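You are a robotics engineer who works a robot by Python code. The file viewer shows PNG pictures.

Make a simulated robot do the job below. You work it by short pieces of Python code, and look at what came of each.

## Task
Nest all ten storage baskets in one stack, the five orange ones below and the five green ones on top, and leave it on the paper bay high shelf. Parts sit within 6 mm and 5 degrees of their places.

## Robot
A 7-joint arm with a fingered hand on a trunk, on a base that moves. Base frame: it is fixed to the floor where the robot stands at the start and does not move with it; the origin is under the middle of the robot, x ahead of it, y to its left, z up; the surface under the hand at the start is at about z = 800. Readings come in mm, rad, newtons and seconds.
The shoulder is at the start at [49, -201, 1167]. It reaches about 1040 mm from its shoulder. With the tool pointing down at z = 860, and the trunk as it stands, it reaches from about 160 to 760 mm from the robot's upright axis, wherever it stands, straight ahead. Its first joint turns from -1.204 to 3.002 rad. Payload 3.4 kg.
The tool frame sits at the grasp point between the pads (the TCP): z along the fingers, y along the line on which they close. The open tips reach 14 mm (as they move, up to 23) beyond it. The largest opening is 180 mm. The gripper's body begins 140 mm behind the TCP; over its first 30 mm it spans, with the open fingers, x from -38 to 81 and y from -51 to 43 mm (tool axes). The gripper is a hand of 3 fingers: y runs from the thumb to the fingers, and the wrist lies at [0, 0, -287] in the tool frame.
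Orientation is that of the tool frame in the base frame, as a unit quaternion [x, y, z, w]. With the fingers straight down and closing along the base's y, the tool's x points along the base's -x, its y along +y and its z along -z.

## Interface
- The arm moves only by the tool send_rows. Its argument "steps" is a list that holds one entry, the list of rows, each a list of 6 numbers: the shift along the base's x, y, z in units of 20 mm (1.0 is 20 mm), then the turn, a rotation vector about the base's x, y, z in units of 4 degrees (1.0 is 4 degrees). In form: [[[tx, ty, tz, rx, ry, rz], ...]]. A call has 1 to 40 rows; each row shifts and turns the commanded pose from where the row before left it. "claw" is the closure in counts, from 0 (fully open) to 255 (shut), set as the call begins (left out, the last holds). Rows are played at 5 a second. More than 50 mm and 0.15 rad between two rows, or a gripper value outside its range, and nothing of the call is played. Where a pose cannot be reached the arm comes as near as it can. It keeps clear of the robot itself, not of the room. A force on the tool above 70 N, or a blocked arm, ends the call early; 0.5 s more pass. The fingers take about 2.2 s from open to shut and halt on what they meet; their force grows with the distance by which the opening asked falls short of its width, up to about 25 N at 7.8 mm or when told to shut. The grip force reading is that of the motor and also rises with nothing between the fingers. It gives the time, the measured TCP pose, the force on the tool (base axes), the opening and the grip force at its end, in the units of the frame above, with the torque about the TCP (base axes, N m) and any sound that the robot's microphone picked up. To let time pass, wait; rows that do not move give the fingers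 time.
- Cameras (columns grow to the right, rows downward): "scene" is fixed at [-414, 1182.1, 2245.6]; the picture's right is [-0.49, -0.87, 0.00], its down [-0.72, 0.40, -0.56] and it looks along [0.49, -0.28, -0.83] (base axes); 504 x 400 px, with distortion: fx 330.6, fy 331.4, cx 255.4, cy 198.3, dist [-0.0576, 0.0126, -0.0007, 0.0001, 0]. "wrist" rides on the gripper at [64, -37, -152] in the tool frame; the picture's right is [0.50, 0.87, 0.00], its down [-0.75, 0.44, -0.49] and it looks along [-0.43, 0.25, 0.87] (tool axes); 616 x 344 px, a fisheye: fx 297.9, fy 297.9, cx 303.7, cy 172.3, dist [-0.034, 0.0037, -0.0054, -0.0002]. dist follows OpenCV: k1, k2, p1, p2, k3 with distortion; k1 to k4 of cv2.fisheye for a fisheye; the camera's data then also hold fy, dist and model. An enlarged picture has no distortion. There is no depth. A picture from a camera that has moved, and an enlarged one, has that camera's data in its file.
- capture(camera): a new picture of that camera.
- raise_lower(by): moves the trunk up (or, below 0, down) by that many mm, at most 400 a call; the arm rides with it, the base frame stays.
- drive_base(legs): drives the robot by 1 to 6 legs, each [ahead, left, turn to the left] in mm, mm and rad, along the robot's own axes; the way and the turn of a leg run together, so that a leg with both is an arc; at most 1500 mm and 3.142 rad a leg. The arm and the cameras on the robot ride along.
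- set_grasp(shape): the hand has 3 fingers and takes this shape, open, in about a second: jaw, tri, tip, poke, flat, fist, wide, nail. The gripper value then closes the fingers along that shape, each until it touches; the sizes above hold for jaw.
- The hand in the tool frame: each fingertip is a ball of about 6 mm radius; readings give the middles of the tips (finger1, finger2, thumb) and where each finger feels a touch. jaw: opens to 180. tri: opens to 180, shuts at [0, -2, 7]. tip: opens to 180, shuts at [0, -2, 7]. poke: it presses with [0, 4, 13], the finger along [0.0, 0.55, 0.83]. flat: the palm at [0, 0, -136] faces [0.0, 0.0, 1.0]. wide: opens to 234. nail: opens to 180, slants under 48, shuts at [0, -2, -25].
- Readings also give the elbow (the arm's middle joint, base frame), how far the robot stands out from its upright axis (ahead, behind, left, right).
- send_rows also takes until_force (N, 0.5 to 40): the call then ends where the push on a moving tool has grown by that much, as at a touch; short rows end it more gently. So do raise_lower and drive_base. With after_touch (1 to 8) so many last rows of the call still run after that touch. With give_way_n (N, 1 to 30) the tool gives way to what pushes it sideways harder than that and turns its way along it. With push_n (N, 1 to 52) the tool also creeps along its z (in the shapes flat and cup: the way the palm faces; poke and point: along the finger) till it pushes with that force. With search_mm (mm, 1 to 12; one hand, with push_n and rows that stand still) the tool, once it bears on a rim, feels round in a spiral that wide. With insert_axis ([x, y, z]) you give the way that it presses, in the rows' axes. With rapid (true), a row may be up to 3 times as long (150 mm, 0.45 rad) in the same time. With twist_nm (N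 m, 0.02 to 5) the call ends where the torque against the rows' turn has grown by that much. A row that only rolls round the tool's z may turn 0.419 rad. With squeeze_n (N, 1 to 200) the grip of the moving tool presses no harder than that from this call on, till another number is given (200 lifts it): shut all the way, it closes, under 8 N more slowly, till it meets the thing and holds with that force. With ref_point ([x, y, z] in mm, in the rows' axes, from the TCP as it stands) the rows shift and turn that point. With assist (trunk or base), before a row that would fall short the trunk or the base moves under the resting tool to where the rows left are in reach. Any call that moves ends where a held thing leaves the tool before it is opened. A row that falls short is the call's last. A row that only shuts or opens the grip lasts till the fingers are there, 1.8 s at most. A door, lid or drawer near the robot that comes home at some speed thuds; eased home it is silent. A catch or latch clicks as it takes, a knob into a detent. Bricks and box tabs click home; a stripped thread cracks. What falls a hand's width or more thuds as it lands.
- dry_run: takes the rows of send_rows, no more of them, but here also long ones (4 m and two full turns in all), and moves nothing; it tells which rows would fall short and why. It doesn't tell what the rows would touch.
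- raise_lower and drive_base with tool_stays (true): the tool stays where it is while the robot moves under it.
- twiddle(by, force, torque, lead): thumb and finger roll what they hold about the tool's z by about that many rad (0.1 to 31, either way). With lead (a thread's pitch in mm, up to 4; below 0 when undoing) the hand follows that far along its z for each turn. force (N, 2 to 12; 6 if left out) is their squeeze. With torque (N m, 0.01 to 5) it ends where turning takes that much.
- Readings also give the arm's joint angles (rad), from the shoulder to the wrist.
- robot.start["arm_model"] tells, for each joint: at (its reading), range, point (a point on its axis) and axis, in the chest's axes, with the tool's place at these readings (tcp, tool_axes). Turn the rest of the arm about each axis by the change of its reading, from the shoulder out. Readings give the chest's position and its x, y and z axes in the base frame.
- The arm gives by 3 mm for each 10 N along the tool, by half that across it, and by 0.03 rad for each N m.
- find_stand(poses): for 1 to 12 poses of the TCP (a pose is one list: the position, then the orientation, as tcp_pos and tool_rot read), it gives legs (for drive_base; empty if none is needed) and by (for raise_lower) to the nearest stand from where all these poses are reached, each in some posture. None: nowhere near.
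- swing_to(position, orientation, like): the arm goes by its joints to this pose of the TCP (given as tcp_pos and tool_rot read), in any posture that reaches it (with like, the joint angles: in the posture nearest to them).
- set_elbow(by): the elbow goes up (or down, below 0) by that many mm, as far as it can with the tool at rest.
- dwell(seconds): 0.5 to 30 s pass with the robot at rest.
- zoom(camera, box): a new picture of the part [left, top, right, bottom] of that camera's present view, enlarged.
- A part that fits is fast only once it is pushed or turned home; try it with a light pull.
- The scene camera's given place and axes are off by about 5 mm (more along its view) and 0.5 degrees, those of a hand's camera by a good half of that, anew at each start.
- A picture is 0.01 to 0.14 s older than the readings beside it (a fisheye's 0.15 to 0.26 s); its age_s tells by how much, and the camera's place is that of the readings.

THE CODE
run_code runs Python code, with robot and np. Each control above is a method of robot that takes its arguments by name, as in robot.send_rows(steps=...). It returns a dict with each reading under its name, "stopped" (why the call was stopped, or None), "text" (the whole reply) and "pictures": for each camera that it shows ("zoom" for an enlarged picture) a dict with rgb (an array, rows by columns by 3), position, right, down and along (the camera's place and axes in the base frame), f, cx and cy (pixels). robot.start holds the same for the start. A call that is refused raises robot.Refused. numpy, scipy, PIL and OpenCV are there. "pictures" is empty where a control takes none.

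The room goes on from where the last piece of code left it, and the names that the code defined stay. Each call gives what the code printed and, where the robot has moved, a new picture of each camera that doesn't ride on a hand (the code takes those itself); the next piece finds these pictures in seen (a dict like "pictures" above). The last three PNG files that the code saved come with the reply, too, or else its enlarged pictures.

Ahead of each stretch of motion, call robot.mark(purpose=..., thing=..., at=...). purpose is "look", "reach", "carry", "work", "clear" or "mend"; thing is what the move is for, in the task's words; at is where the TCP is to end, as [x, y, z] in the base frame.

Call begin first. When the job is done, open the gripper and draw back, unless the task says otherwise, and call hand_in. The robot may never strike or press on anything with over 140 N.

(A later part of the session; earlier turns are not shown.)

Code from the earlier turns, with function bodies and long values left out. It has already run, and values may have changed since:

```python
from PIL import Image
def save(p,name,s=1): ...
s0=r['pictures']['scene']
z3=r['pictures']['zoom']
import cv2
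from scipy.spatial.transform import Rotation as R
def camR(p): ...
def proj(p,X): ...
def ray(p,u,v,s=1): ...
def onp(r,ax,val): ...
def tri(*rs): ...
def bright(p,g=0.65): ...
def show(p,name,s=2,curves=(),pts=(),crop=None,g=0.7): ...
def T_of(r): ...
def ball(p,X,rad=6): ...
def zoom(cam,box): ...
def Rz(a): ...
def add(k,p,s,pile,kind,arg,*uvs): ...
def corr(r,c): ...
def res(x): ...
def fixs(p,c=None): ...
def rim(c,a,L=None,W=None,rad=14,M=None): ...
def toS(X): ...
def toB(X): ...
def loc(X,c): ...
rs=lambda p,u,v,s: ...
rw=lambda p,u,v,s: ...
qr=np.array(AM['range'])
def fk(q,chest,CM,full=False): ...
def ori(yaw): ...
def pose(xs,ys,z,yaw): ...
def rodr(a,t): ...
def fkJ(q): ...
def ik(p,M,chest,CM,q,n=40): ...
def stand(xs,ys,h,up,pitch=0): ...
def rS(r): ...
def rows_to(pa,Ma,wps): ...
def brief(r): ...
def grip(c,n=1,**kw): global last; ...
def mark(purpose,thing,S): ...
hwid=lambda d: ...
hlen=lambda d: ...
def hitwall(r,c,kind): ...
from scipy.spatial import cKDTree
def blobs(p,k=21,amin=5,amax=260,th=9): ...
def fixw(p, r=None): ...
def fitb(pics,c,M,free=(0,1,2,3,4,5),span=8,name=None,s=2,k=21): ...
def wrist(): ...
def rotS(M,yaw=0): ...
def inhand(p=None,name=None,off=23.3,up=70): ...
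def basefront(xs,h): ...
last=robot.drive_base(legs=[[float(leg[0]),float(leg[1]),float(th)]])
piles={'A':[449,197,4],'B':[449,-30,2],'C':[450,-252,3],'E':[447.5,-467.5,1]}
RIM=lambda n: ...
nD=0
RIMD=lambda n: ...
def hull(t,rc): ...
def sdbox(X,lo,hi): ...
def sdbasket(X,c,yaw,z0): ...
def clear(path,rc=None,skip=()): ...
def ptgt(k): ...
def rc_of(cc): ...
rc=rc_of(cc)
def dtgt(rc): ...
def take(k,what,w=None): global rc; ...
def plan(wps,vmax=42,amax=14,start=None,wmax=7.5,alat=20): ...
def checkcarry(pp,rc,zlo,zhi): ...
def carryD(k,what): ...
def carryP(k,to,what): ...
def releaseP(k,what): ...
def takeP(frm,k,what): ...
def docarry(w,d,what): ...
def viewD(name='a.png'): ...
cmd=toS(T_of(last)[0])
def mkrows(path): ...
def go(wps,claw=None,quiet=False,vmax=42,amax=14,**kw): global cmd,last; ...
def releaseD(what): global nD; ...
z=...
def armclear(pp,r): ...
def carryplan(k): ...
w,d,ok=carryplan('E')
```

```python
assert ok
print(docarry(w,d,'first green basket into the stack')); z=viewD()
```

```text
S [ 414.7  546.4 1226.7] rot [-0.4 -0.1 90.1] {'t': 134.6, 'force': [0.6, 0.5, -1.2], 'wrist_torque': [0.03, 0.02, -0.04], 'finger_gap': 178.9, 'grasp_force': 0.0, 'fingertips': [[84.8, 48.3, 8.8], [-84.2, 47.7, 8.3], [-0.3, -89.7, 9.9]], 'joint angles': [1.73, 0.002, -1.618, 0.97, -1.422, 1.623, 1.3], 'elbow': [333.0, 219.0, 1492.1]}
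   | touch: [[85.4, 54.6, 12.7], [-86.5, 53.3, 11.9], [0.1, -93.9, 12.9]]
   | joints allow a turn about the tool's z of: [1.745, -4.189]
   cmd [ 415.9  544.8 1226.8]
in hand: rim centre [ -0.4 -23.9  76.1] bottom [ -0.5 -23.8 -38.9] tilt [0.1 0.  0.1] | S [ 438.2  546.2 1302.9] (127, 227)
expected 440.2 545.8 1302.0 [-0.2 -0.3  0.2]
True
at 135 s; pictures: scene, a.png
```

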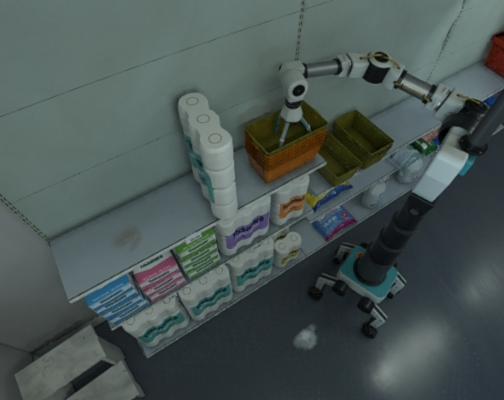

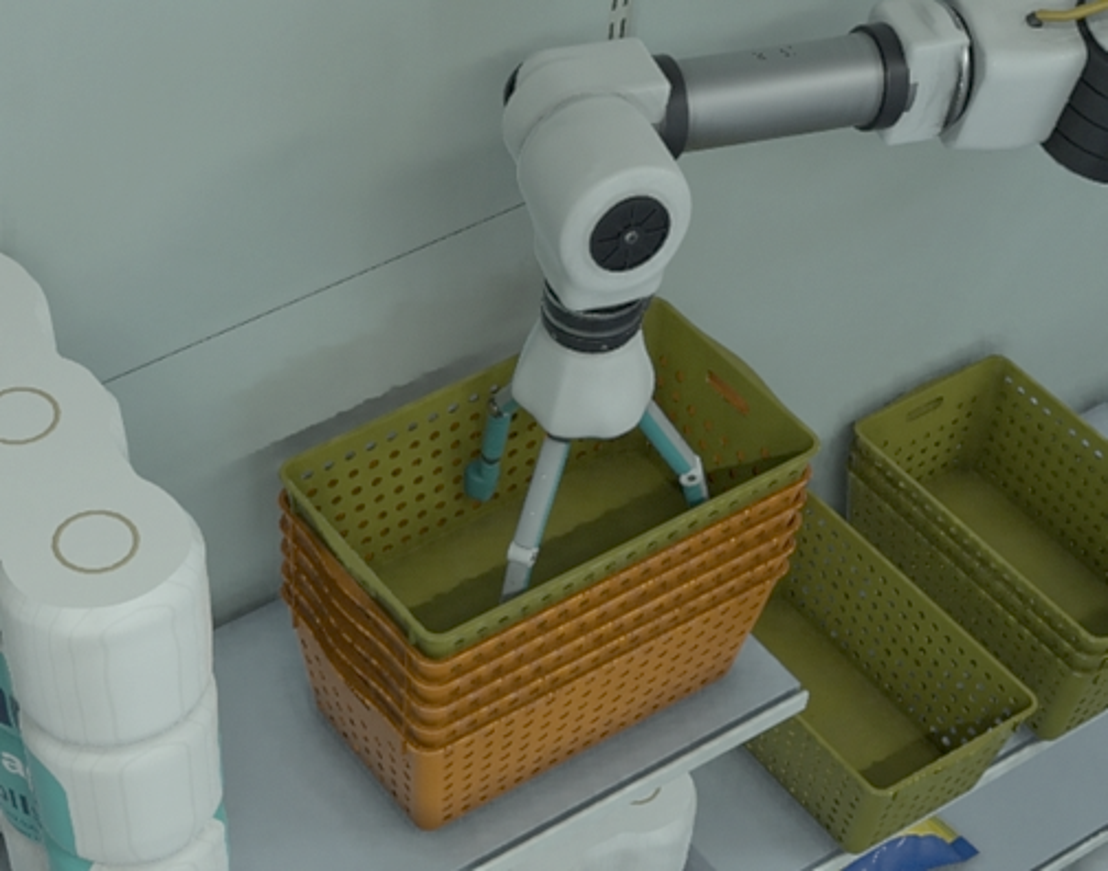

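```python
DX,DY=441.0,545.5
s,MM=releaseD('first green basket')
take('B','top green basket on the middle pile')
rc[2]=min(rc[2],76)-0.3
w,d,ok=carryplan('B')
if ok:
    print(docarry(w,d,'second green basket into the stack')); z=viewD()
```

```text
S [ 414.7  546.3 1227.2] rot [-0.4 -0.1 90.1] {'t': 135.4, 'force': [-0.1, -0.2, -0.2], 'wrist_torque': [-0.01, 0.01, 0.02], 'finger_gap': 131.2, 'grasp_force': 0.7, 'fingertips': [[63.9, 37.6, 6.6], [-63.9, 36.7, 7.6], [0.1, -71.7, 6.6]], 'joint angles': [1.73, 0.002, -1.618, 0.972, -1.422, 1.621, 1.302], 'elbow': [332.3, 219.0, 1496.8]}
   | mean force: [0.18, 0.23, 0.09]
   | joints allow a turn about the tool's z of: [1.745, -4.189]
in hand: rim centre [ -0.3 -23.5  75.1] bottom [ -0.6 -23.1 -39.9] tilt [ 0.2  0.1 -0.1] | S [ 437.8  546.3 1302.4] (128, 229)
stack 6 rim [ 437.8  546.3 1302.4] expected 1302.0 rot [-0.3 -0.1 -0. ]
27 {'B': (9, [449, -7, 880, 0]), 'D': (8, [415, 546, 1236, 90])}
every row is in reach
S [447.3  -5.  877.9] rot [-0.2 -0.1  0.3] {'t': 141.3, 'force': [-0.9, -0.5, -1.2], 'wrist_torque': [0.0, 0.03, 0.0], 'finger_gap': 125.9, 'grasp_force': 0.1, 'fingertips': [[60.8, 34.7, 7.5], [-60.5, 35.3, 7.1], [-0.2, -70.1, 7.0]], 'joint angles': [1.278, 1.183, -1.908, 1.583, -1.724, 0.97, 2.37], 'elbow': [281.5, -210.7, 1379.0]}
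   | joints allow a turn about the tool's z of: [0.524, -5.236]
   cmd [448.8  -6.9 879.8]
S [447.6  -5.  880.6] rot [-0.3 -0.2  0.2] {'t': 142.7, 'force': [-0.9, 1.1, 2.2], 'wrist_torque': [-0.16, -0.09, -0.03], 'finger_gap': 179.8, 'grasp_force': 0.0, 'fingertips': [[83.1, 45.6, 7.6], [-82.2, 45.1, 9.6], [0.0, -90.2, 9.0]], 'joint angles': [1.281, 1.183, -1.908, 1.587, -1.728, 0.976, 2.375], 'elbow': [276.7, -211.4, 1375.4]}
   | mean force: [-0.19, 0.46, 1.22]
   | touch: [[85.3, 50.7, 13.1], [-85.1, 50.3, 12.9], [0.7, -97.3, 13.7]]
   | joints allow a turn about the tool's z of: [0.524, -5.236]
in hand: rim centre [  3.5 -27.   76.2] bottom [  2.5 -26.7 -38.8] tilt [ 0.2  0.5 -0.2] | S [450.9 -31.5 956.9] (100, 226)
expected rim 957.8
30 {'wall': (9, [436, -1, 1031, 1]), 'D': (10, [417, 542, 1314, 90])} arm (146, [394.0, 227.0, 1365.0, 47.0], [338.0, -108.0, 1544.0])
every row is in reach
S [ 415.6  545.2 1249.2] rot [ 0.1  0.4 89.9] {'t': 149.1, 'force': [-0.6, 0.8, -0.2], 'wrist_torque': [0.08, -0.08, 0.1], 'finger_gap': 178.4, 'grasp_force': 0.1, 'fingertips': [[84.3, 47.8, 6.8], [-83.8, 49.3, 6.6], [0.2, -88.7, 10.4]], 'joint angles': [1.768, 0.003, -1.634, 0.951, -1.372, 1.637, 1.285], 'elbow': [328.1, 218.1, 1507.5]}
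   | touch: [[87.0, 54.1, 12.3], [-87.2, 54.1, 12.9], [0.7, -93.9, 12.9]]
   | joints allow a turn about the tool's z of: [1.745, -4.189]
   cmd [ 416.7  542.5 1248. ]
in hand: rim centre [  0.5 -23.   75.6] bottom [ -0.6 -21.7 -39.3] tilt [0.6 0.5 0. ] | S [ 439.   545.8 1324.7] (113, 227)
expected 441.0 545.5 1323.4 [-0.7  1.  -0.1]
True
at 149 s; pictures: scene, a.png
```

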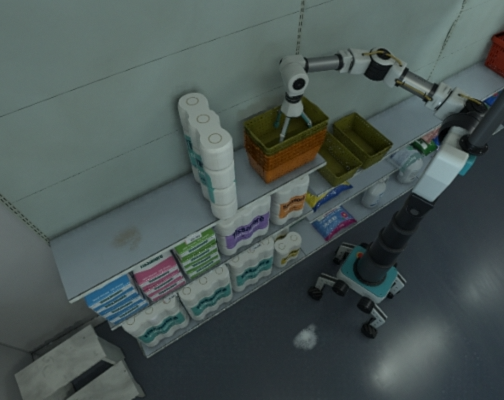

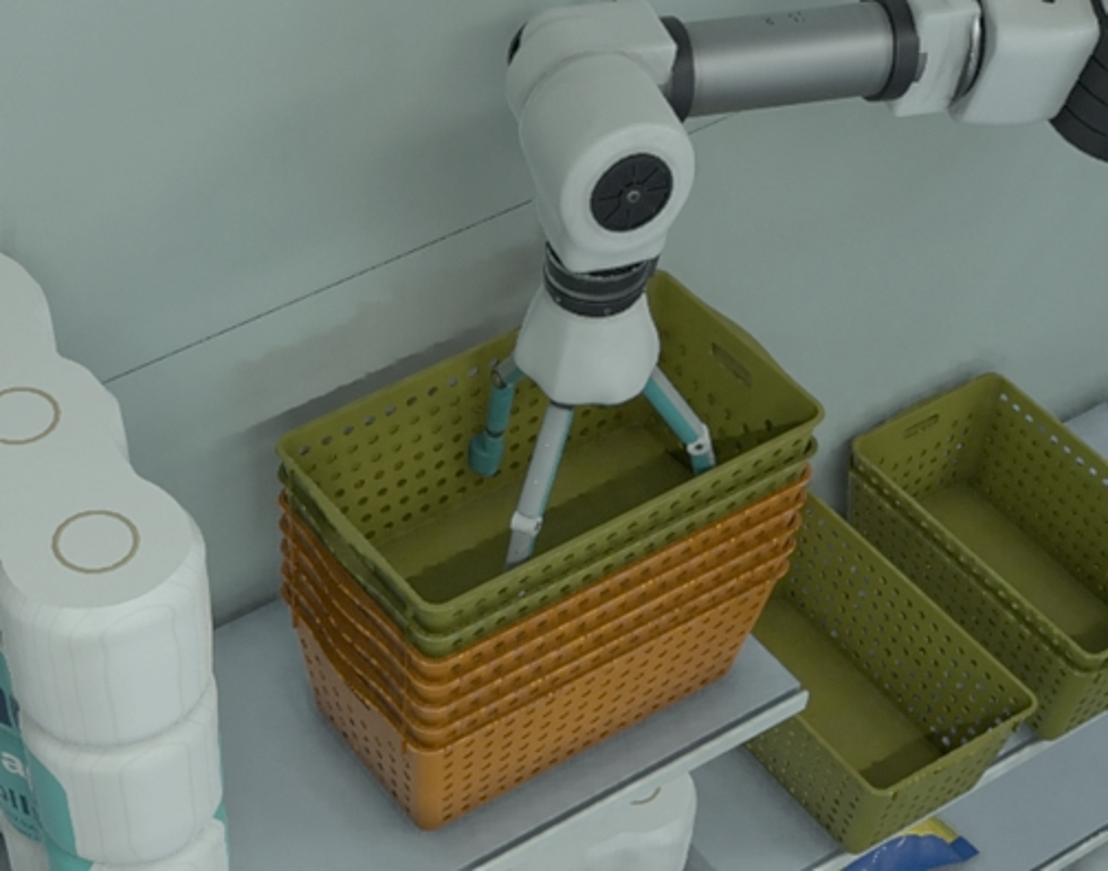

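```python
DX,DY=441.3,545.3
s,MM=releaseD('second green basket')
take('B','next green basket on the middle pile')
rc[2]=min(rc[2],76)-0.2
w,d,ok=carryplan('B')
def viewD(name='a.png'):
    z=zoom('scene',[228,45,352,190]); show(fixs(z),name,2.2); return z
if ok:
    print(docarry(w,d,'third green basket into the stack')); z=viewD()
```

```text
S [ 415.7  544.8 1249.3] rot [ 0.4  0.5 89.9] {'t': 149.9, 'force': [0.8, -0.7, -0.4], 'wrist_torque': [0.01, 0.0, -0.04], 'finger_gap': 135.6, 'grasp_force': 0.1, 'fingertips': [[64.7, 37.8, 7.8], [-64.6, 38.3, 7.2], [0.1, -74.1, 6.6]], 'joint angles': [1.768, 0.002, -1.634, 0.946, -1.37, 1.641, 1.283], 'elbow': [330.0, 220.6, 1509.9]}
   | mean force: [-0.21, -0.06, -0.22]
   | joints allow a turn about the tool's z of: [1.745, -4.189]
in hand: rim centre [  0.7 -22.1  73.4] bottom [  0.2 -23.3 -41.6] tilt [-0.6  0.3  0.2] | S [ 438.6  545.6 1322.5] (127, 228)
stack 7 rim [ 438.6  545.6 1322.5] expected 1323.4 rot [-0.3 -0.   0.2]
28 {'B': (9, [451, -7, 858, 0]), 'D': (9, [416, 545, 1258, 90])}
every row is in reach
S [450.   -5.1 859.1] rot [-0.2  0.2 -0. ] {'t': 156.8, 'force': [0.6, -0.9, 0.1], 'wrist_torque': [0.01, 0.0, 0.01], 'finger_gap': 127.4, 'grasp_force': 0.0, 'fingertips': [[59.6, 34.4, 7.3], [-61.3, 35.6, 6.9], [-0.4, -70.1, 6.1]], 'joint angles': [1.311, 1.138, -2.004, 1.531, -1.684, 0.909, 2.365], 'elbow': [288.0, -201.3, 1371.8]}
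   | joints allow a turn about the tool's z of: [0.524, -5.236]
   cmd [450.9  -6.5 858.4]
S [450.   -6.  859.9] rot [-0.2  0.3 -0. ] {'t': 158.2, 'force': [-0.7, 0.1, 1.4], 'wrist_torque': [-0.08, -0.04, -0.01], 'finger_gap': 179.9, 'grasp_force': 0.0, 'fingertips': [[82.9, 44.3, 7.9], [-81.5, 45.6, 9.5], [0.0, -91.0, 8.3]], 'joint angles': [1.312, 1.136, -2.004, 1.532, -1.686, 0.911, 2.368], 'elbow': [289.8, -197.7, 1372.5]}
   | mean force: [-0.21, 0.28, 1.12]
   | touch: [[85.1, 51.2, 12.6], [-85.6, 50.9, 13.4], [0.2, -97.3, 12.4]]
   | joints allow a turn about the tool's z of: [0.524, -5.236]
in hand: rim centre [  0.5 -25.9  74.1] bottom [  1.2 -25.5 -40.9] tilt [ 0.2 -0.3 -0.3] | S [450.9 -31.6 934.1] (84, 226)
expected rim 936.4
31 {'wall': (12, [436, -2, 1009, 1]), 'D': (10, [417, 545, 1337, 90])} arm (147, [394.0, 231.0, 1389.0, 48.0], [331.0, -104.0, 1568.0])
every row is in reach
S [ 415.8  547.2 1273.8] rot [ 0.3 -0.1 89.9] {'t': 165.0, 'force': [0.7, -0.1, -0.7], 'wrist_torque': [-0.03, -0.03, 0.02], 'finger_gap': 178.9, 'grasp_force': 0.1, 'fingertips': [[84.2, 47.6, 7.9], [-84.0, 48.9, 7.4], [0.7, -89.0, 9.5]], 'joint angles': [1.822, -0.009, -1.663, 0.929, -1.314, 1.641, 1.269], 'elbow': [326.1, 215.9, 1528.5]}
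   | touch: [[85.9, 53.5, 12.5], [-85.8, 54.4, 12.2], [-0.2, -94.9, 12.8]]
   | joints allow a turn about the tool's z of: [1.745, -4.189]
   cmd [ 417.   545.3 1271.2]
in hand: rim centre [ -0.3 -23.7  74.8] bottom [  0.7 -22.2 -40.2] tilt [ 0.7 -0.5 -0.1] | S [ 439.5  546.6 1348.6] (120, 226)
expected 441.3 545.3 1344.8 [ 0.7  0.8 -0.1]
True
at 165 s; pictures: scene, a.png
```

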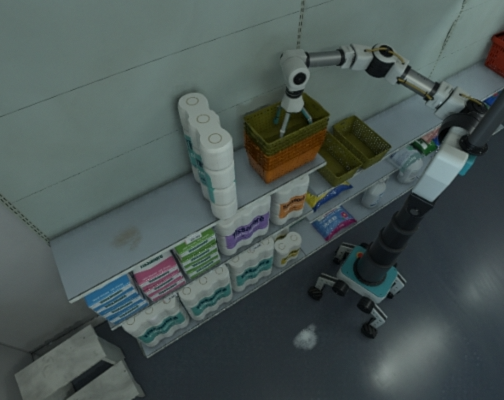

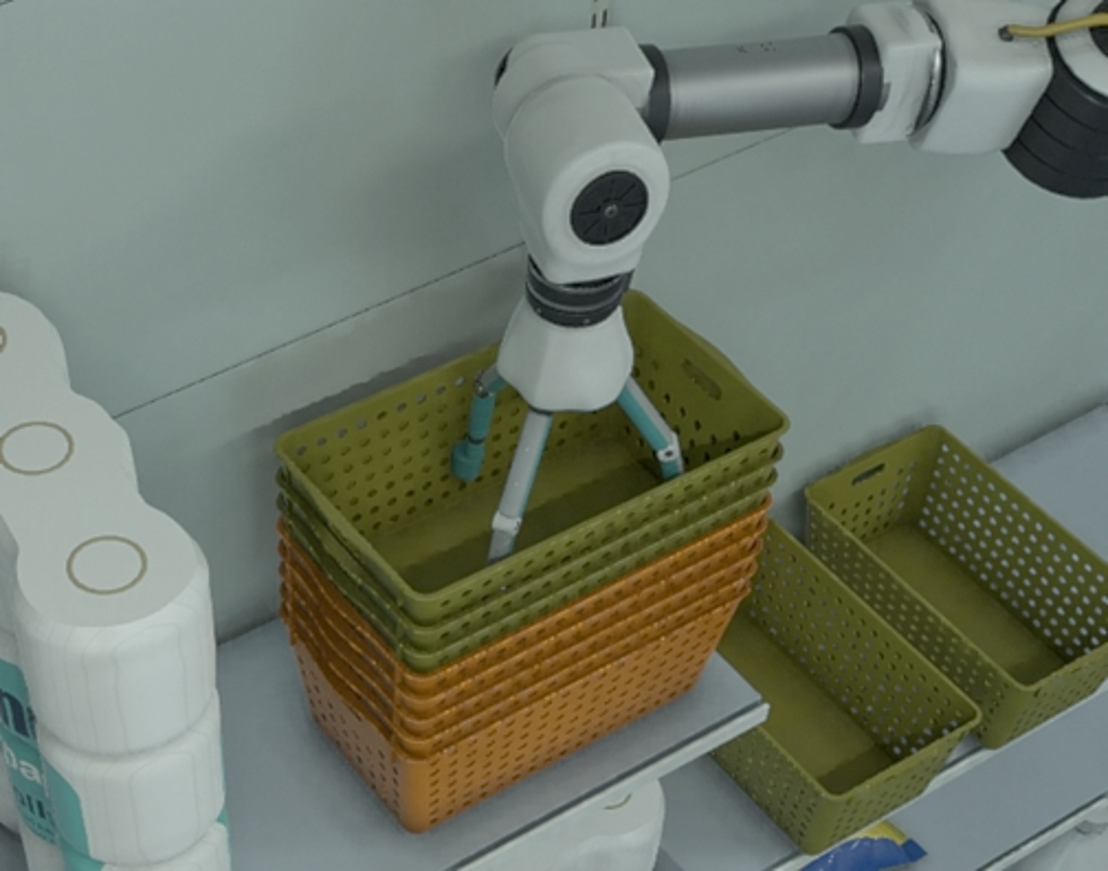

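```python
last=robot.send_rows(steps=[[[0,0,-3.8/20,0,0,0]]]); cmd=cmd+[0,0,-3.8]; brief(last)
s,MM=releaseD('third green basket')
assert abs(s[2]-RIMD(nD))<2.5
take('B','last green basket on the middle pile')
rc[2]=min(rc[2],76)+2.0
w,d,ok=carryplan('B')
if ok:
    print(docarry(w,d,'fourth green basket into the stack')); z=viewD()
```

```text
S [ 416.5  548.2 1270.5] rot [ 0.  -0.6 89.8] {'t': 165.7, 'force': [-0.3, 0.1, 1.7], 'wrist_torque': [0.0, -0.27, -0.01], 'finger_gap': 177.8, 'grasp_force': 0.0, 'fingertips': [[83.6, 49.4, 6.1], [-84.7, 49.4, 6.9], [0.7, -89.0, 9.5]], 'joint angles': [1.819, -0.007, -1.667, 0.935, -1.319, 1.632, 1.276], 'elbow': [326.1, 217.6, 1527.8]}
   | touch: [[86.6, 54.3, 10.3], [-86.4, 54.0, 11.4], [0.2, -95.4, 13.4]]
   | joints allow a turn about the tool's z of: [1.745, -4.189]
S [ 414.8  545.9 1268.2] rot [ 0.4 -0.1 89.8] {'t': 167.2, 'force': [0.1, 0.3, 0.1], 'wrist_torque': [-0.03, -0.06, 0.02], 'finger_gap': 127.2, 'grasp_force': 0.0, 'fingertips': [[60.6, 35.1, 6.8], [-60.9, 35.1, 7.1], [-0.2, -69.8, 7.3]], 'joint angles': [1.815, -0.005, -1.665, 0.935, -1.318, 1.632, 1.274], 'elbow': [329.2, 219.8, 1526.9]}
   | mean force: [0.06, -0.09, 0.26]
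   | joints allow a turn about the tool's z of: [1.745, -4.189]
in hand: rim centre [  0.4 -24.2  75.4] bottom [ -1.  -24.9 -39.6] tilt [-0.3  0.7  0.3] | S [ 439.2  545.8 1343.5] (122, 227)
stack 8 rim [ 439.2  545.8 1343.5] expected 1344.8 rot [-0.4 -0.2  0.1]
29 {'B': (9, [451, -7, 837, 0]), 'D': (8, [415, 546, 1277, 90])}
every row is in reach
S [448.4  -4.4 837.5] rot [-0.3 -0.1 -0. ] {'t': 173.9, 'force': [0.1, 0.3, 0.7], 'wrist_torque': [-0.01, -0.01, -0.02], 'finger_gap': 126.6, 'grasp_force': 0.0, 'fingertips': [[60.6, 35.1, 6.8], [-60.0, 35.4, 7.6], [-0.2, -69.8, 7.3]], 'joint angles': [1.309, 1.101, -2.07, 1.492, -1.669, 0.836, 2.37], 'elbow': [299.4, -186.8, 1367.5]}
   | joints allow a turn about the tool's z of: [0.524, -5.236]
   cmd [450.9  -6.6 837. ]
S [449.   -4.5 838.9] rot [-0.5 -0.2 -0.1] {'t': 175.3, 'force': [0.2, 0.5, 1.7], 'wrist_torque': [-0.16, 0.03, -0.03], 'finger_gap': 179.9, 'grasp_force': 0.1, 'fingertips': [[81.6, 45.3, 8.3], [-82.5, 44.9, 8.4], [0.1, -92.0, 8.6]], 'joint angles': [1.312, 1.1, -2.07, 1.492, -1.67, 0.841, 2.372], 'elbow': [296.4, -190.9, 1367.8]}
   | mean force: [-0.28, 0.1, 0.89]
   | touch: [[84.3, 51.0, 13.2], [-84.3, 51.3, 13.4], [0.0, -97.1, 13.0]]
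   | joints allow a turn about the tool's z of: [0.524, -5.236]
in hand: rim centre [  1.9 -26.9  75.8] bottom [  0.8 -26.3 -39.2] tilt [0.3 0.5 0. ] | S [450.5 -30.8 915. ] (111, 226)
expected rim 915.0
32 {'wall': (9, [437, -3, 987, 0]), 'D': (10, [417, 544, 1354, 90])} arm (144, [394.0, 233.0, 1407.0, 48.0], [325.0, -100.0, 1585.0])
every row is in reach
S [ 417.   547.1 1291.6] rot [-0.3 -0.  90.3] {'t': 182.3, 'force': [-0.4, 0.1, 3.7], 'wrist_torque': [0.08, -0.38, 0.0], 'finger_gap': 178.0, 'grasp_force': 0.0, 'fingertips': [[84.0, 48.9, 8.1], [-84.4, 48.3, 7.8], [-0.8, -88.5, 8.8]], 'joint angles': [1.866, -0.024, -1.714, 0.897, -1.255, 1.642, 1.241], 'elbow': [316.7, 224.1, 1547.6]}
   | touch: [[87.2, 54.2, 12.3], [-87.2, 54.6, 11.9], [-0.3, -94.4, 12.6]]
   | joints allow a turn about the tool's z of: [1.745, -4.189]
   cmd [ 417.   543.9 1288.7]
in hand: rim centre [  1.5 -24.9  74.7] bottom [  1.1 -24.5 -40.3] tilt [ 0.2  0.2 -0.2] | S [ 441.7  548.9 1366.3] (132, 227)
expected 441.3 545.3 1366.2 [-0.4  0.   0.1]
True
at 182 s; pictures: scene, a.png
```

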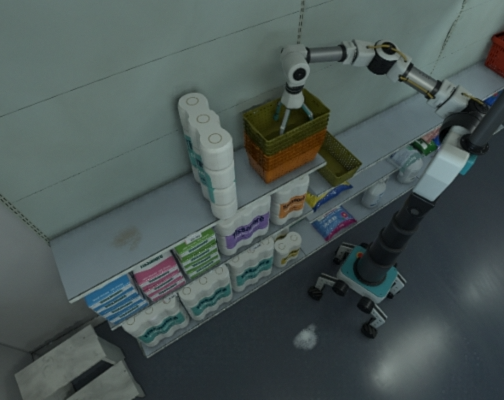

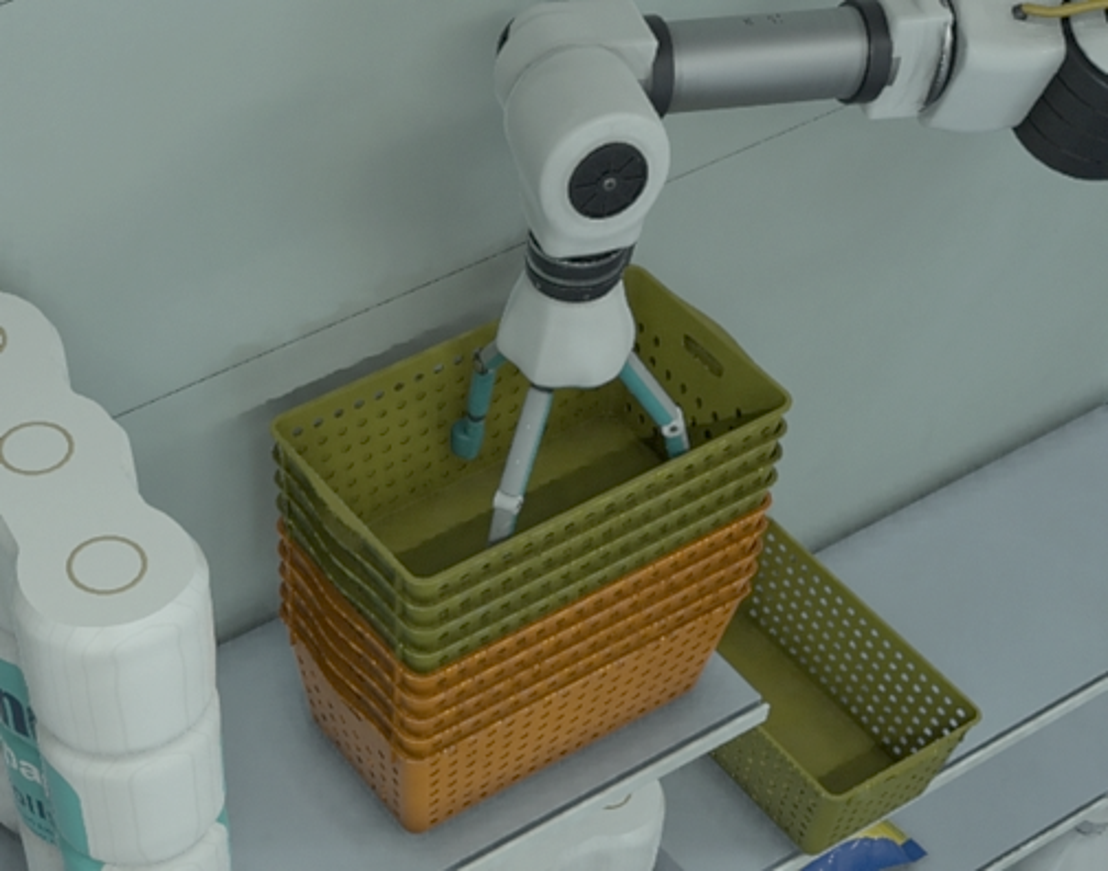

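```python
s,MM=releaseD('fourth green basket')
assert abs(s[2]-RIMD(nD))<2.5
DX,DY=441.0,544.3
take('A','last green basket')
rc[2]=min(rc[2],76)+1.5
w,d,ok=carryplan('A'); print(ok)
```

```text
S [ 416.4  546.2 1288.3] rot [-0.   0.5 90.3] {'t': 183.8, 'force': [-0.3, 0.3, -0.7], 'wrist_torque': [0.0, 0.01, -0.02], 'finger_gap': 127.2, 'grasp_force': 0.0, 'fingertips': [[59.8, 34.4, 6.4], [-60.2, 34.3, 8.0], [0.4, -70.0, 7.6]], 'joint angles': [1.861, -0.023, -1.714, 0.897, -1.251, 1.644, 1.239], 'elbow': [319.6, 223.1, 1543.9]}
   | mean force: [-0.02, 0.23, 0.59]
   | joints allow a turn about the tool's z of: [1.745, -4.189]
in hand: rim centre [ -0.1 -24.7  76.4] bottom [  0.1 -25.8 -38.6] tilt [-0.6 -0.1 -0.2] | S [ 441.5  546.6 1364.5] (123, 228)
stack 9 rim [ 441.5  546.6 1364.5] expected 1366.2 rot [-0.2 -0.2  0.2]
29 {'A': (9, [449, 220, 837, 0]), 'D': (9, [416, 546, 1297, 90])}
every row is in reach
S [448.  220.4 839. ] rot [ 0.  -0.1  0.1] {'t': 189.9, 'force': [0.9, 0.2, 0.0], 'wrist_torque': [-0.01, -0.01, 0.01], 'finger_gap': 126.7, 'grasp_force': 0.1, 'fingertips': [[59.8, 34.4, 6.4], [-61.5, 35.0, 6.5], [0.4, -70.0, 7.6]], 'joint angles': [1.347, 0.632, -2.066, 1.388, -1.667, 0.925, 2.74], 'elbow': [365.1, -23.4, 1345.4]}
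   | joints allow a turn about the tool's z of: [0.175, -5.585]
   cmd [449.4 220.4 837. ]
S [447.5 222.1 839. ] rot [-0.1 -0.2  0.1] {'t': 191.3, 'force': [-0.4, 0.6, 2.3], 'wrist_torque': [-0.19, -0.03, 0.04], 'finger_gap': 180.3, 'grasp_force': 0.0, 'fingertips': [[82.2, 44.8, 8.3], [-81.6, 45.7, 8.1], [-0.5, -92.1, 9.2]], 'joint angles': [1.349, 0.63, -2.068, 1.389, -1.669, 0.929, 2.744], 'elbow': [365.2, -22.9, 1346.0]}
   | mean force: [-0.34, 0.03, 1.16]
   | touch: [[85.8, 51.1, 13.2], [-85.5, 50.7, 12.7], [0.1, -98.2, 12.8]]
   | joints allow a turn about the tool's z of: [0.175, -5.585]
in hand: rim centre [  2.3 -28.   74.3] bottom [  1.3 -28.2 -40.6] tilt [-0.1  0.5 -0.1] | S [449.5 194.3 913.4] (110, 227)
expected rim 915.0
31 {'wall': (7, [439, 222, 990, 0]), 'D': (10, [417, 543, 1378, 90])} arm (145, [393.0, 237.0, 1430.0, 47.0], [315.0, -94.0, 1606.0])
every row is in reach
[[447.0, 222.0, 848.0, 0.0], [446.0, 222.0, 870.0, 0.0], [444.0, 222.0, 907.0, 0.0], [441.0, 222.0, 948.0, 0.0], [439.0, 222.0, 990.0, 0.0], [435.0, 222.0, 1031.0, 3.0], [431.0, 221.0, 1072.0, 6.0], [427.0, 220.0, 1114.0, 10.0], [422.0, 219.0, 1155.0, 14.0], [418.0, 218.0, 1196.0, 18.0], [413.0, 217.0, 1238.0, 22.0], [409.0, 216.0, 1279.0, 26.0], [405.0, 215.0, 1320.0, 31.0], [400.0, 214.0, 1362.0, 35.0], [396.0, 217.0, 1402.0, 40.0], [393.0, 237.0, 1430.0, 47.0], [394.0, 266.0, 1437.0, 54.0], [394.0, 298.0, 1437.0, 62.0], [395.0, 330.0, 1436.0, 69.0], [396.0, 362.0, 1436.0, 77.0], [398.0, 396.0, 1436.0, 84.0], [401.0, 437.0, 1435.0, 89.0], [407.0, 479.0, 1435.0, 90.0], [412.0, 512.0, 1435.0, 90.0], [416.0, 535.0, 1429.0, 90.0], [417.0, 543.0, 1405.0, 90.0], [417.0, 543.0, 1378.0, 90.0], [417.0, 543.0, 1350.0, 90.0], [417.0, 543.0, 1332.0, 90.0], [417.0, 543.0, 1320.0, 90.0], [417.0, 543.0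, 1312.0, 90.0]] every row is in reach
fingertips at the last pose, as now bent (base frame): [[338.0, 486.0, 1305.0], [328.0, 649.0, 1304.0], [470.0, 576.0, 1303.0]]
False
at 191 s; pictures: scene
```

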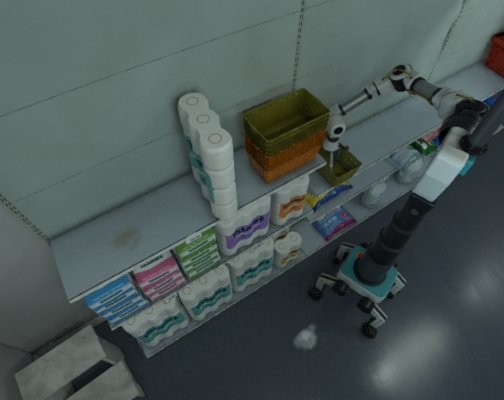

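```python
w[0]=(422,)+tuple(w[0][1:])
pp=plan(w); r_=np.array([rc[0],-24.3,rc[2]]); c=clear(pp[4:-7],r_); print(c,armclear(pp,r_))
dr=robot.dry_run(steps=[mkrows(pp)])['text']; assert dr.startswith('every row') and all(v[0]>=12 for v in c.values())
print(docarry(w,d,'fifth green basket onto the top of the stack')); z=viewD()
```

```text
{'wall': (18, [406, 217, 1237, 22]), 'D': (28, [393, 246, 1432, 49])} (145, [393.0, 237.0, 1430.0, 47.0], [314.0, -94.0, 1606.0])
S [ 414.6  545.7 1312.4] rot [-0.3  0.1 89.8] {'t': 198.1, 'force': [1.3, 0.6, 1.5], 'wrist_torque': [-0.06, -0.22, 0.02], 'finger_gap': 177.2, 'grasp_force': 0.0, 'fingertips': [[83.9, 47.2, 7.4], [-84.1, 48.1, 7.2], [0.5, -89.6, 9.3]], 'joint angles': [1.894, -0.028, -1.693, 0.881, -1.246, 1.679, 1.243], 'elbow': [312.7, 220.9, 1553.8]}
   | touch: [[87.0, 54.3, 11.9], [-85.4, 53.8, 11.8], [-0.2, -94.9, 12.4]]
   | joints allow a turn about the tool's z of: [1.745, -4.189]
   cmd [ 416.7  542.5 1312.1]
in hand: rim centre [  0.  -24.9  74.1] bottom [  0.  -24.8 -40.9] tilt [ 0.1 -0.  -0.1] | S [ 439.4  546.  1386.6] (134, 228)
expected 441.0 544.3 1387.6 [-0.2  0.  -0.2]
True
at 198 s; pictures: scene, a.png
```

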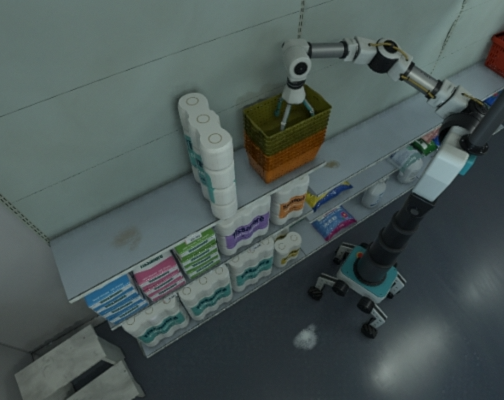

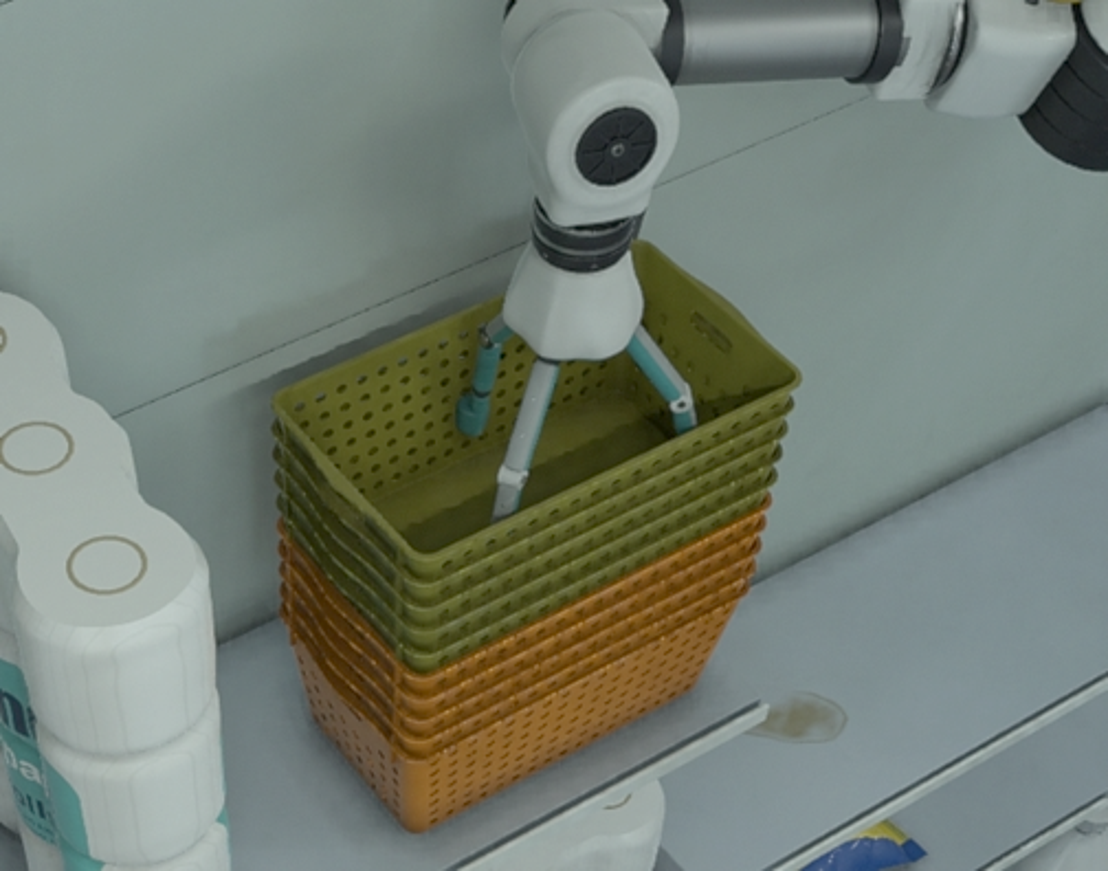

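```python
s,MM=releaseD('fifth green basket')
p=toS(T_of(last)[0])
w1_=[(p[0],p[1],1440,90,0,36)]; w2_=[(340,250,1430,65)]
pp=plan([w1_[0][:4]+(10,)]+w2_); print(clear(pp),robot.dry_run(steps=[mkrows(pp)])['text'])
mark('clear','finished stack',w2_[0])
go(w1_); assert last['stopped'] is None
go(w2_,claw=0)
zf=zoom('scene',[238,82,338,187]); show(fixs(zf),'a.png',2.6)
show(fixs(zf),'b.png',2.6,[rim(toB([440,546,RIMD(n)-1]),93.8) for n in range(1,11)])
sf=robot.capture(camera='scene')['pictures']['scene']
zz=zoom('scene',[170,80,340,240]); 
a=np.hstack([bright(z3),bright(zz)]); b=np.hstack([bright(s0),bright(sf)]); Image.fromarray(np.vstack([a,b])).resize((1512,1194),Image.BICUBIC).save('c.png')
```

```text
S [ 415.   546.1 1312.9] rot [-0.   0.1 89.8] {'t': 198.9, 'force': [-0.2, -0.9, -0.2], 'wrist_torque': [0.04, -0.02, 0.0], 'finger_gap': 132.7, 'grasp_force': 0.1, 'fingertips': [[63.7, 37.3, 6.6], [-64.0, 37.4, 7.3], [0.0, -72.3, 7.1]], 'joint angles': [1.892, -0.026, -1.691, 0.881, -1.244, 1.677, 1.243], 'elbow': [314.9, 221.2, 1554.1]}
   | mean force: [0.14, 0.07, 0.34]
   | joints allow a turn about the tool's z of: [1.745, -4.189]
in hand: rim centre [  1.  -24.3  74.6] bottom [  0.8 -24.8 -40.4] tilt [-0.2  0.1  0.1] | S [ 439.5  547.1 1387.5] (124, 227)
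stack 10 rim [ 439.5  547.1 1387.5] expected 1387.6 rot [-0.2 -0.1 -0.1]
{'D': (8, [415, 546, 1322, 90])} every row is in reach
fingertips at the last pose, as now bent (base frame): [[264.0, 228.0, 1424.0], [310.0, 346.0, 1424.0], [388.0, 247.0, 1424.0]]
S [ 414.   547.7 1440.9] rot [ 0.1  0.3 89.8] {'t': 200.6, 'force': [-0.3, -0.6, -0.4], 'wrist_torque': [0.02, 0.01, 0.01], 'finger_gap': 128.7, 'grasp_force': 0.0, 'fingertips': [[61.4, 34.8, 8.4], [-59.9, 34.0, 7.5], [0.0, -69.9, 7.5]], 'joint angles': [2.049, -0.154, -1.649, 0.55, -1.187, 1.892, 1.086], 'elbow': [264.6, 254.7, 1605.3]}
   | joints allow a turn about the tool's z of: [1.92, -4.014]
   cmd [ 415.   546.1 1440. ]
S [ 337.4  250.4 1432. ] rot [-0.1 -0.4 65.4] {'t': 203.3, 'force': [-0.4, -0.7, -0.1], 'wrist_torque': [0.0, -0.05, -0.01], 'finger_gap': 178.9, 'grasp_force': 0.1, 'fingertips': [[83.3, 48.2, 7.5], [-84.6, 47.4, 7.2], [0.6, -96.9, 7.6]], 'joint angles': [2.164, 0.7, -1.602, 1.723, -1.066, 1.841, 1.848], 'elbow': [324.2, -62.7, 1613.0]}
   | joints allow a turn about the tool's z of: [1.222, -4.887]
   cmd [ 340.  250. 1430.]
at 203 s; pictures: scene, a.png, b.png, c.png
```

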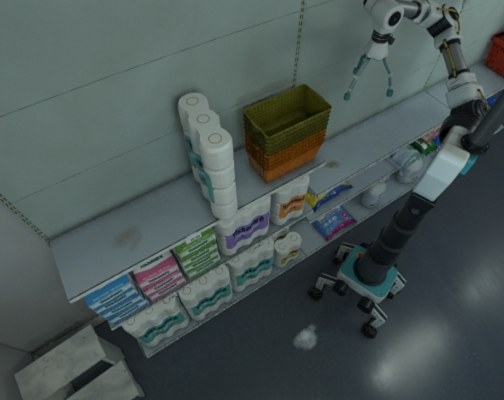

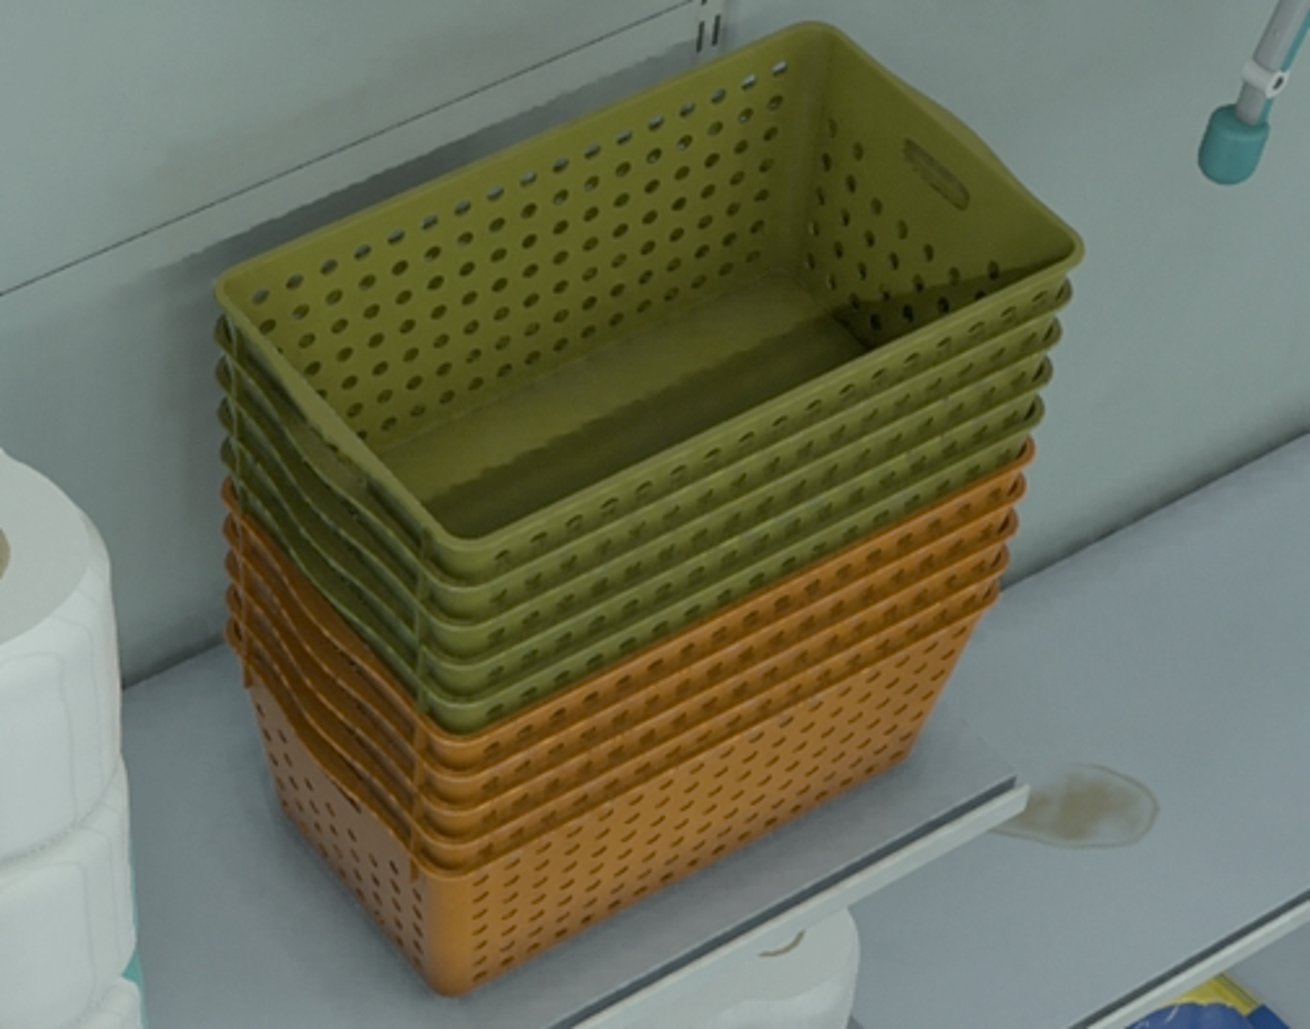

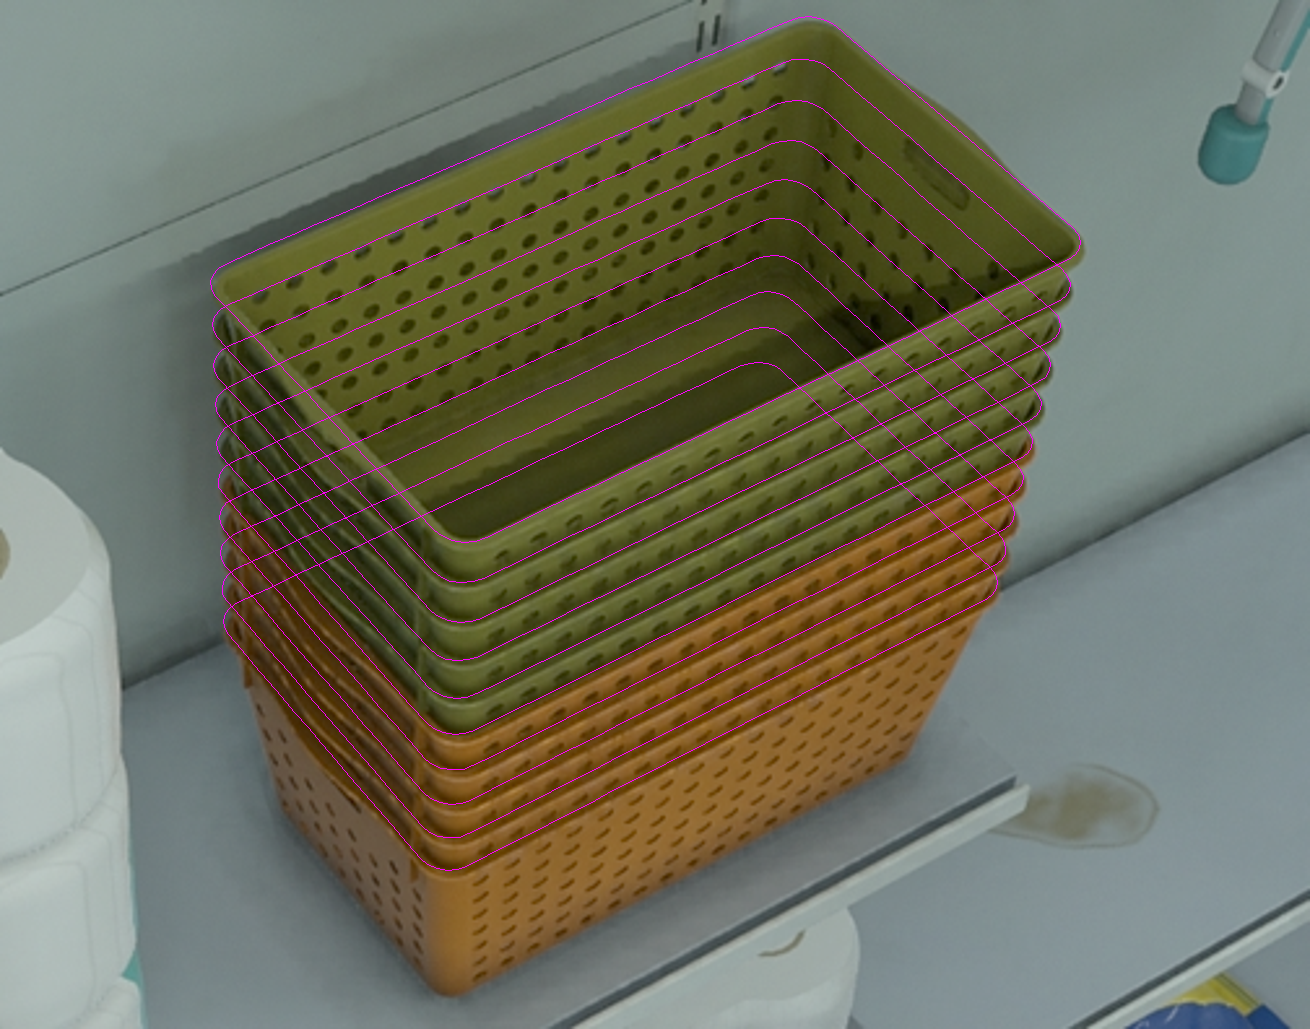

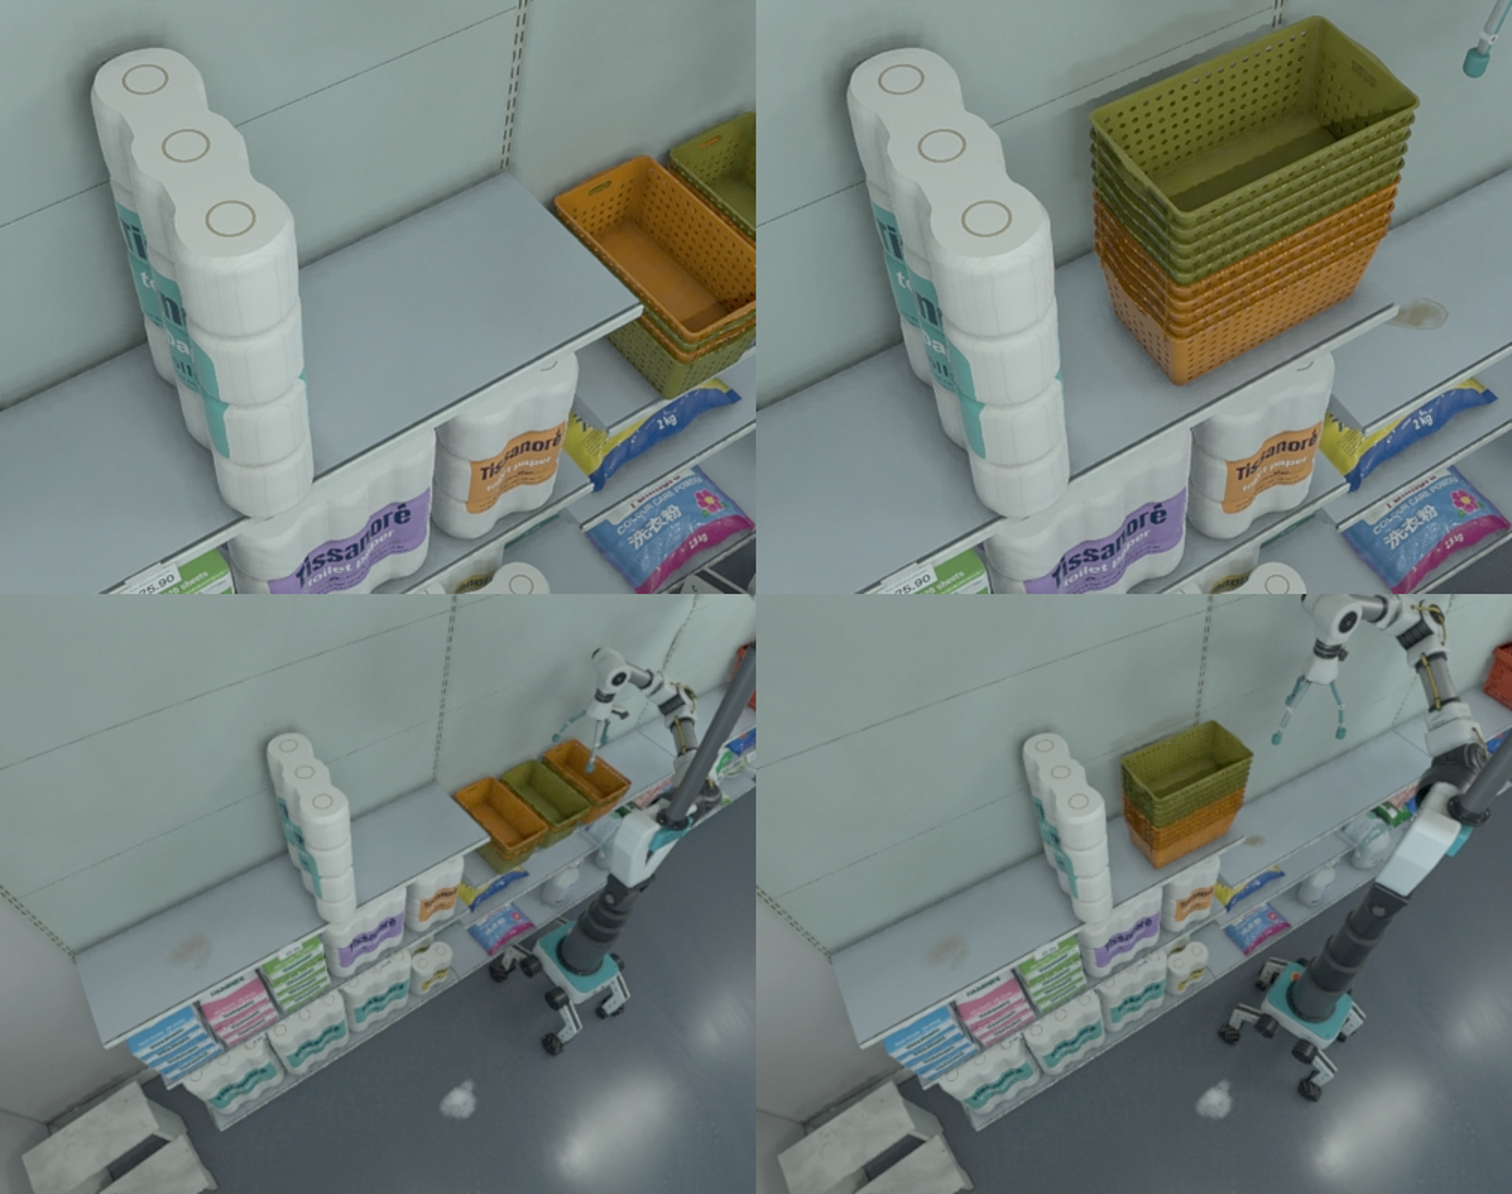

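Request:
hand_in()

```text
Handed in.
```

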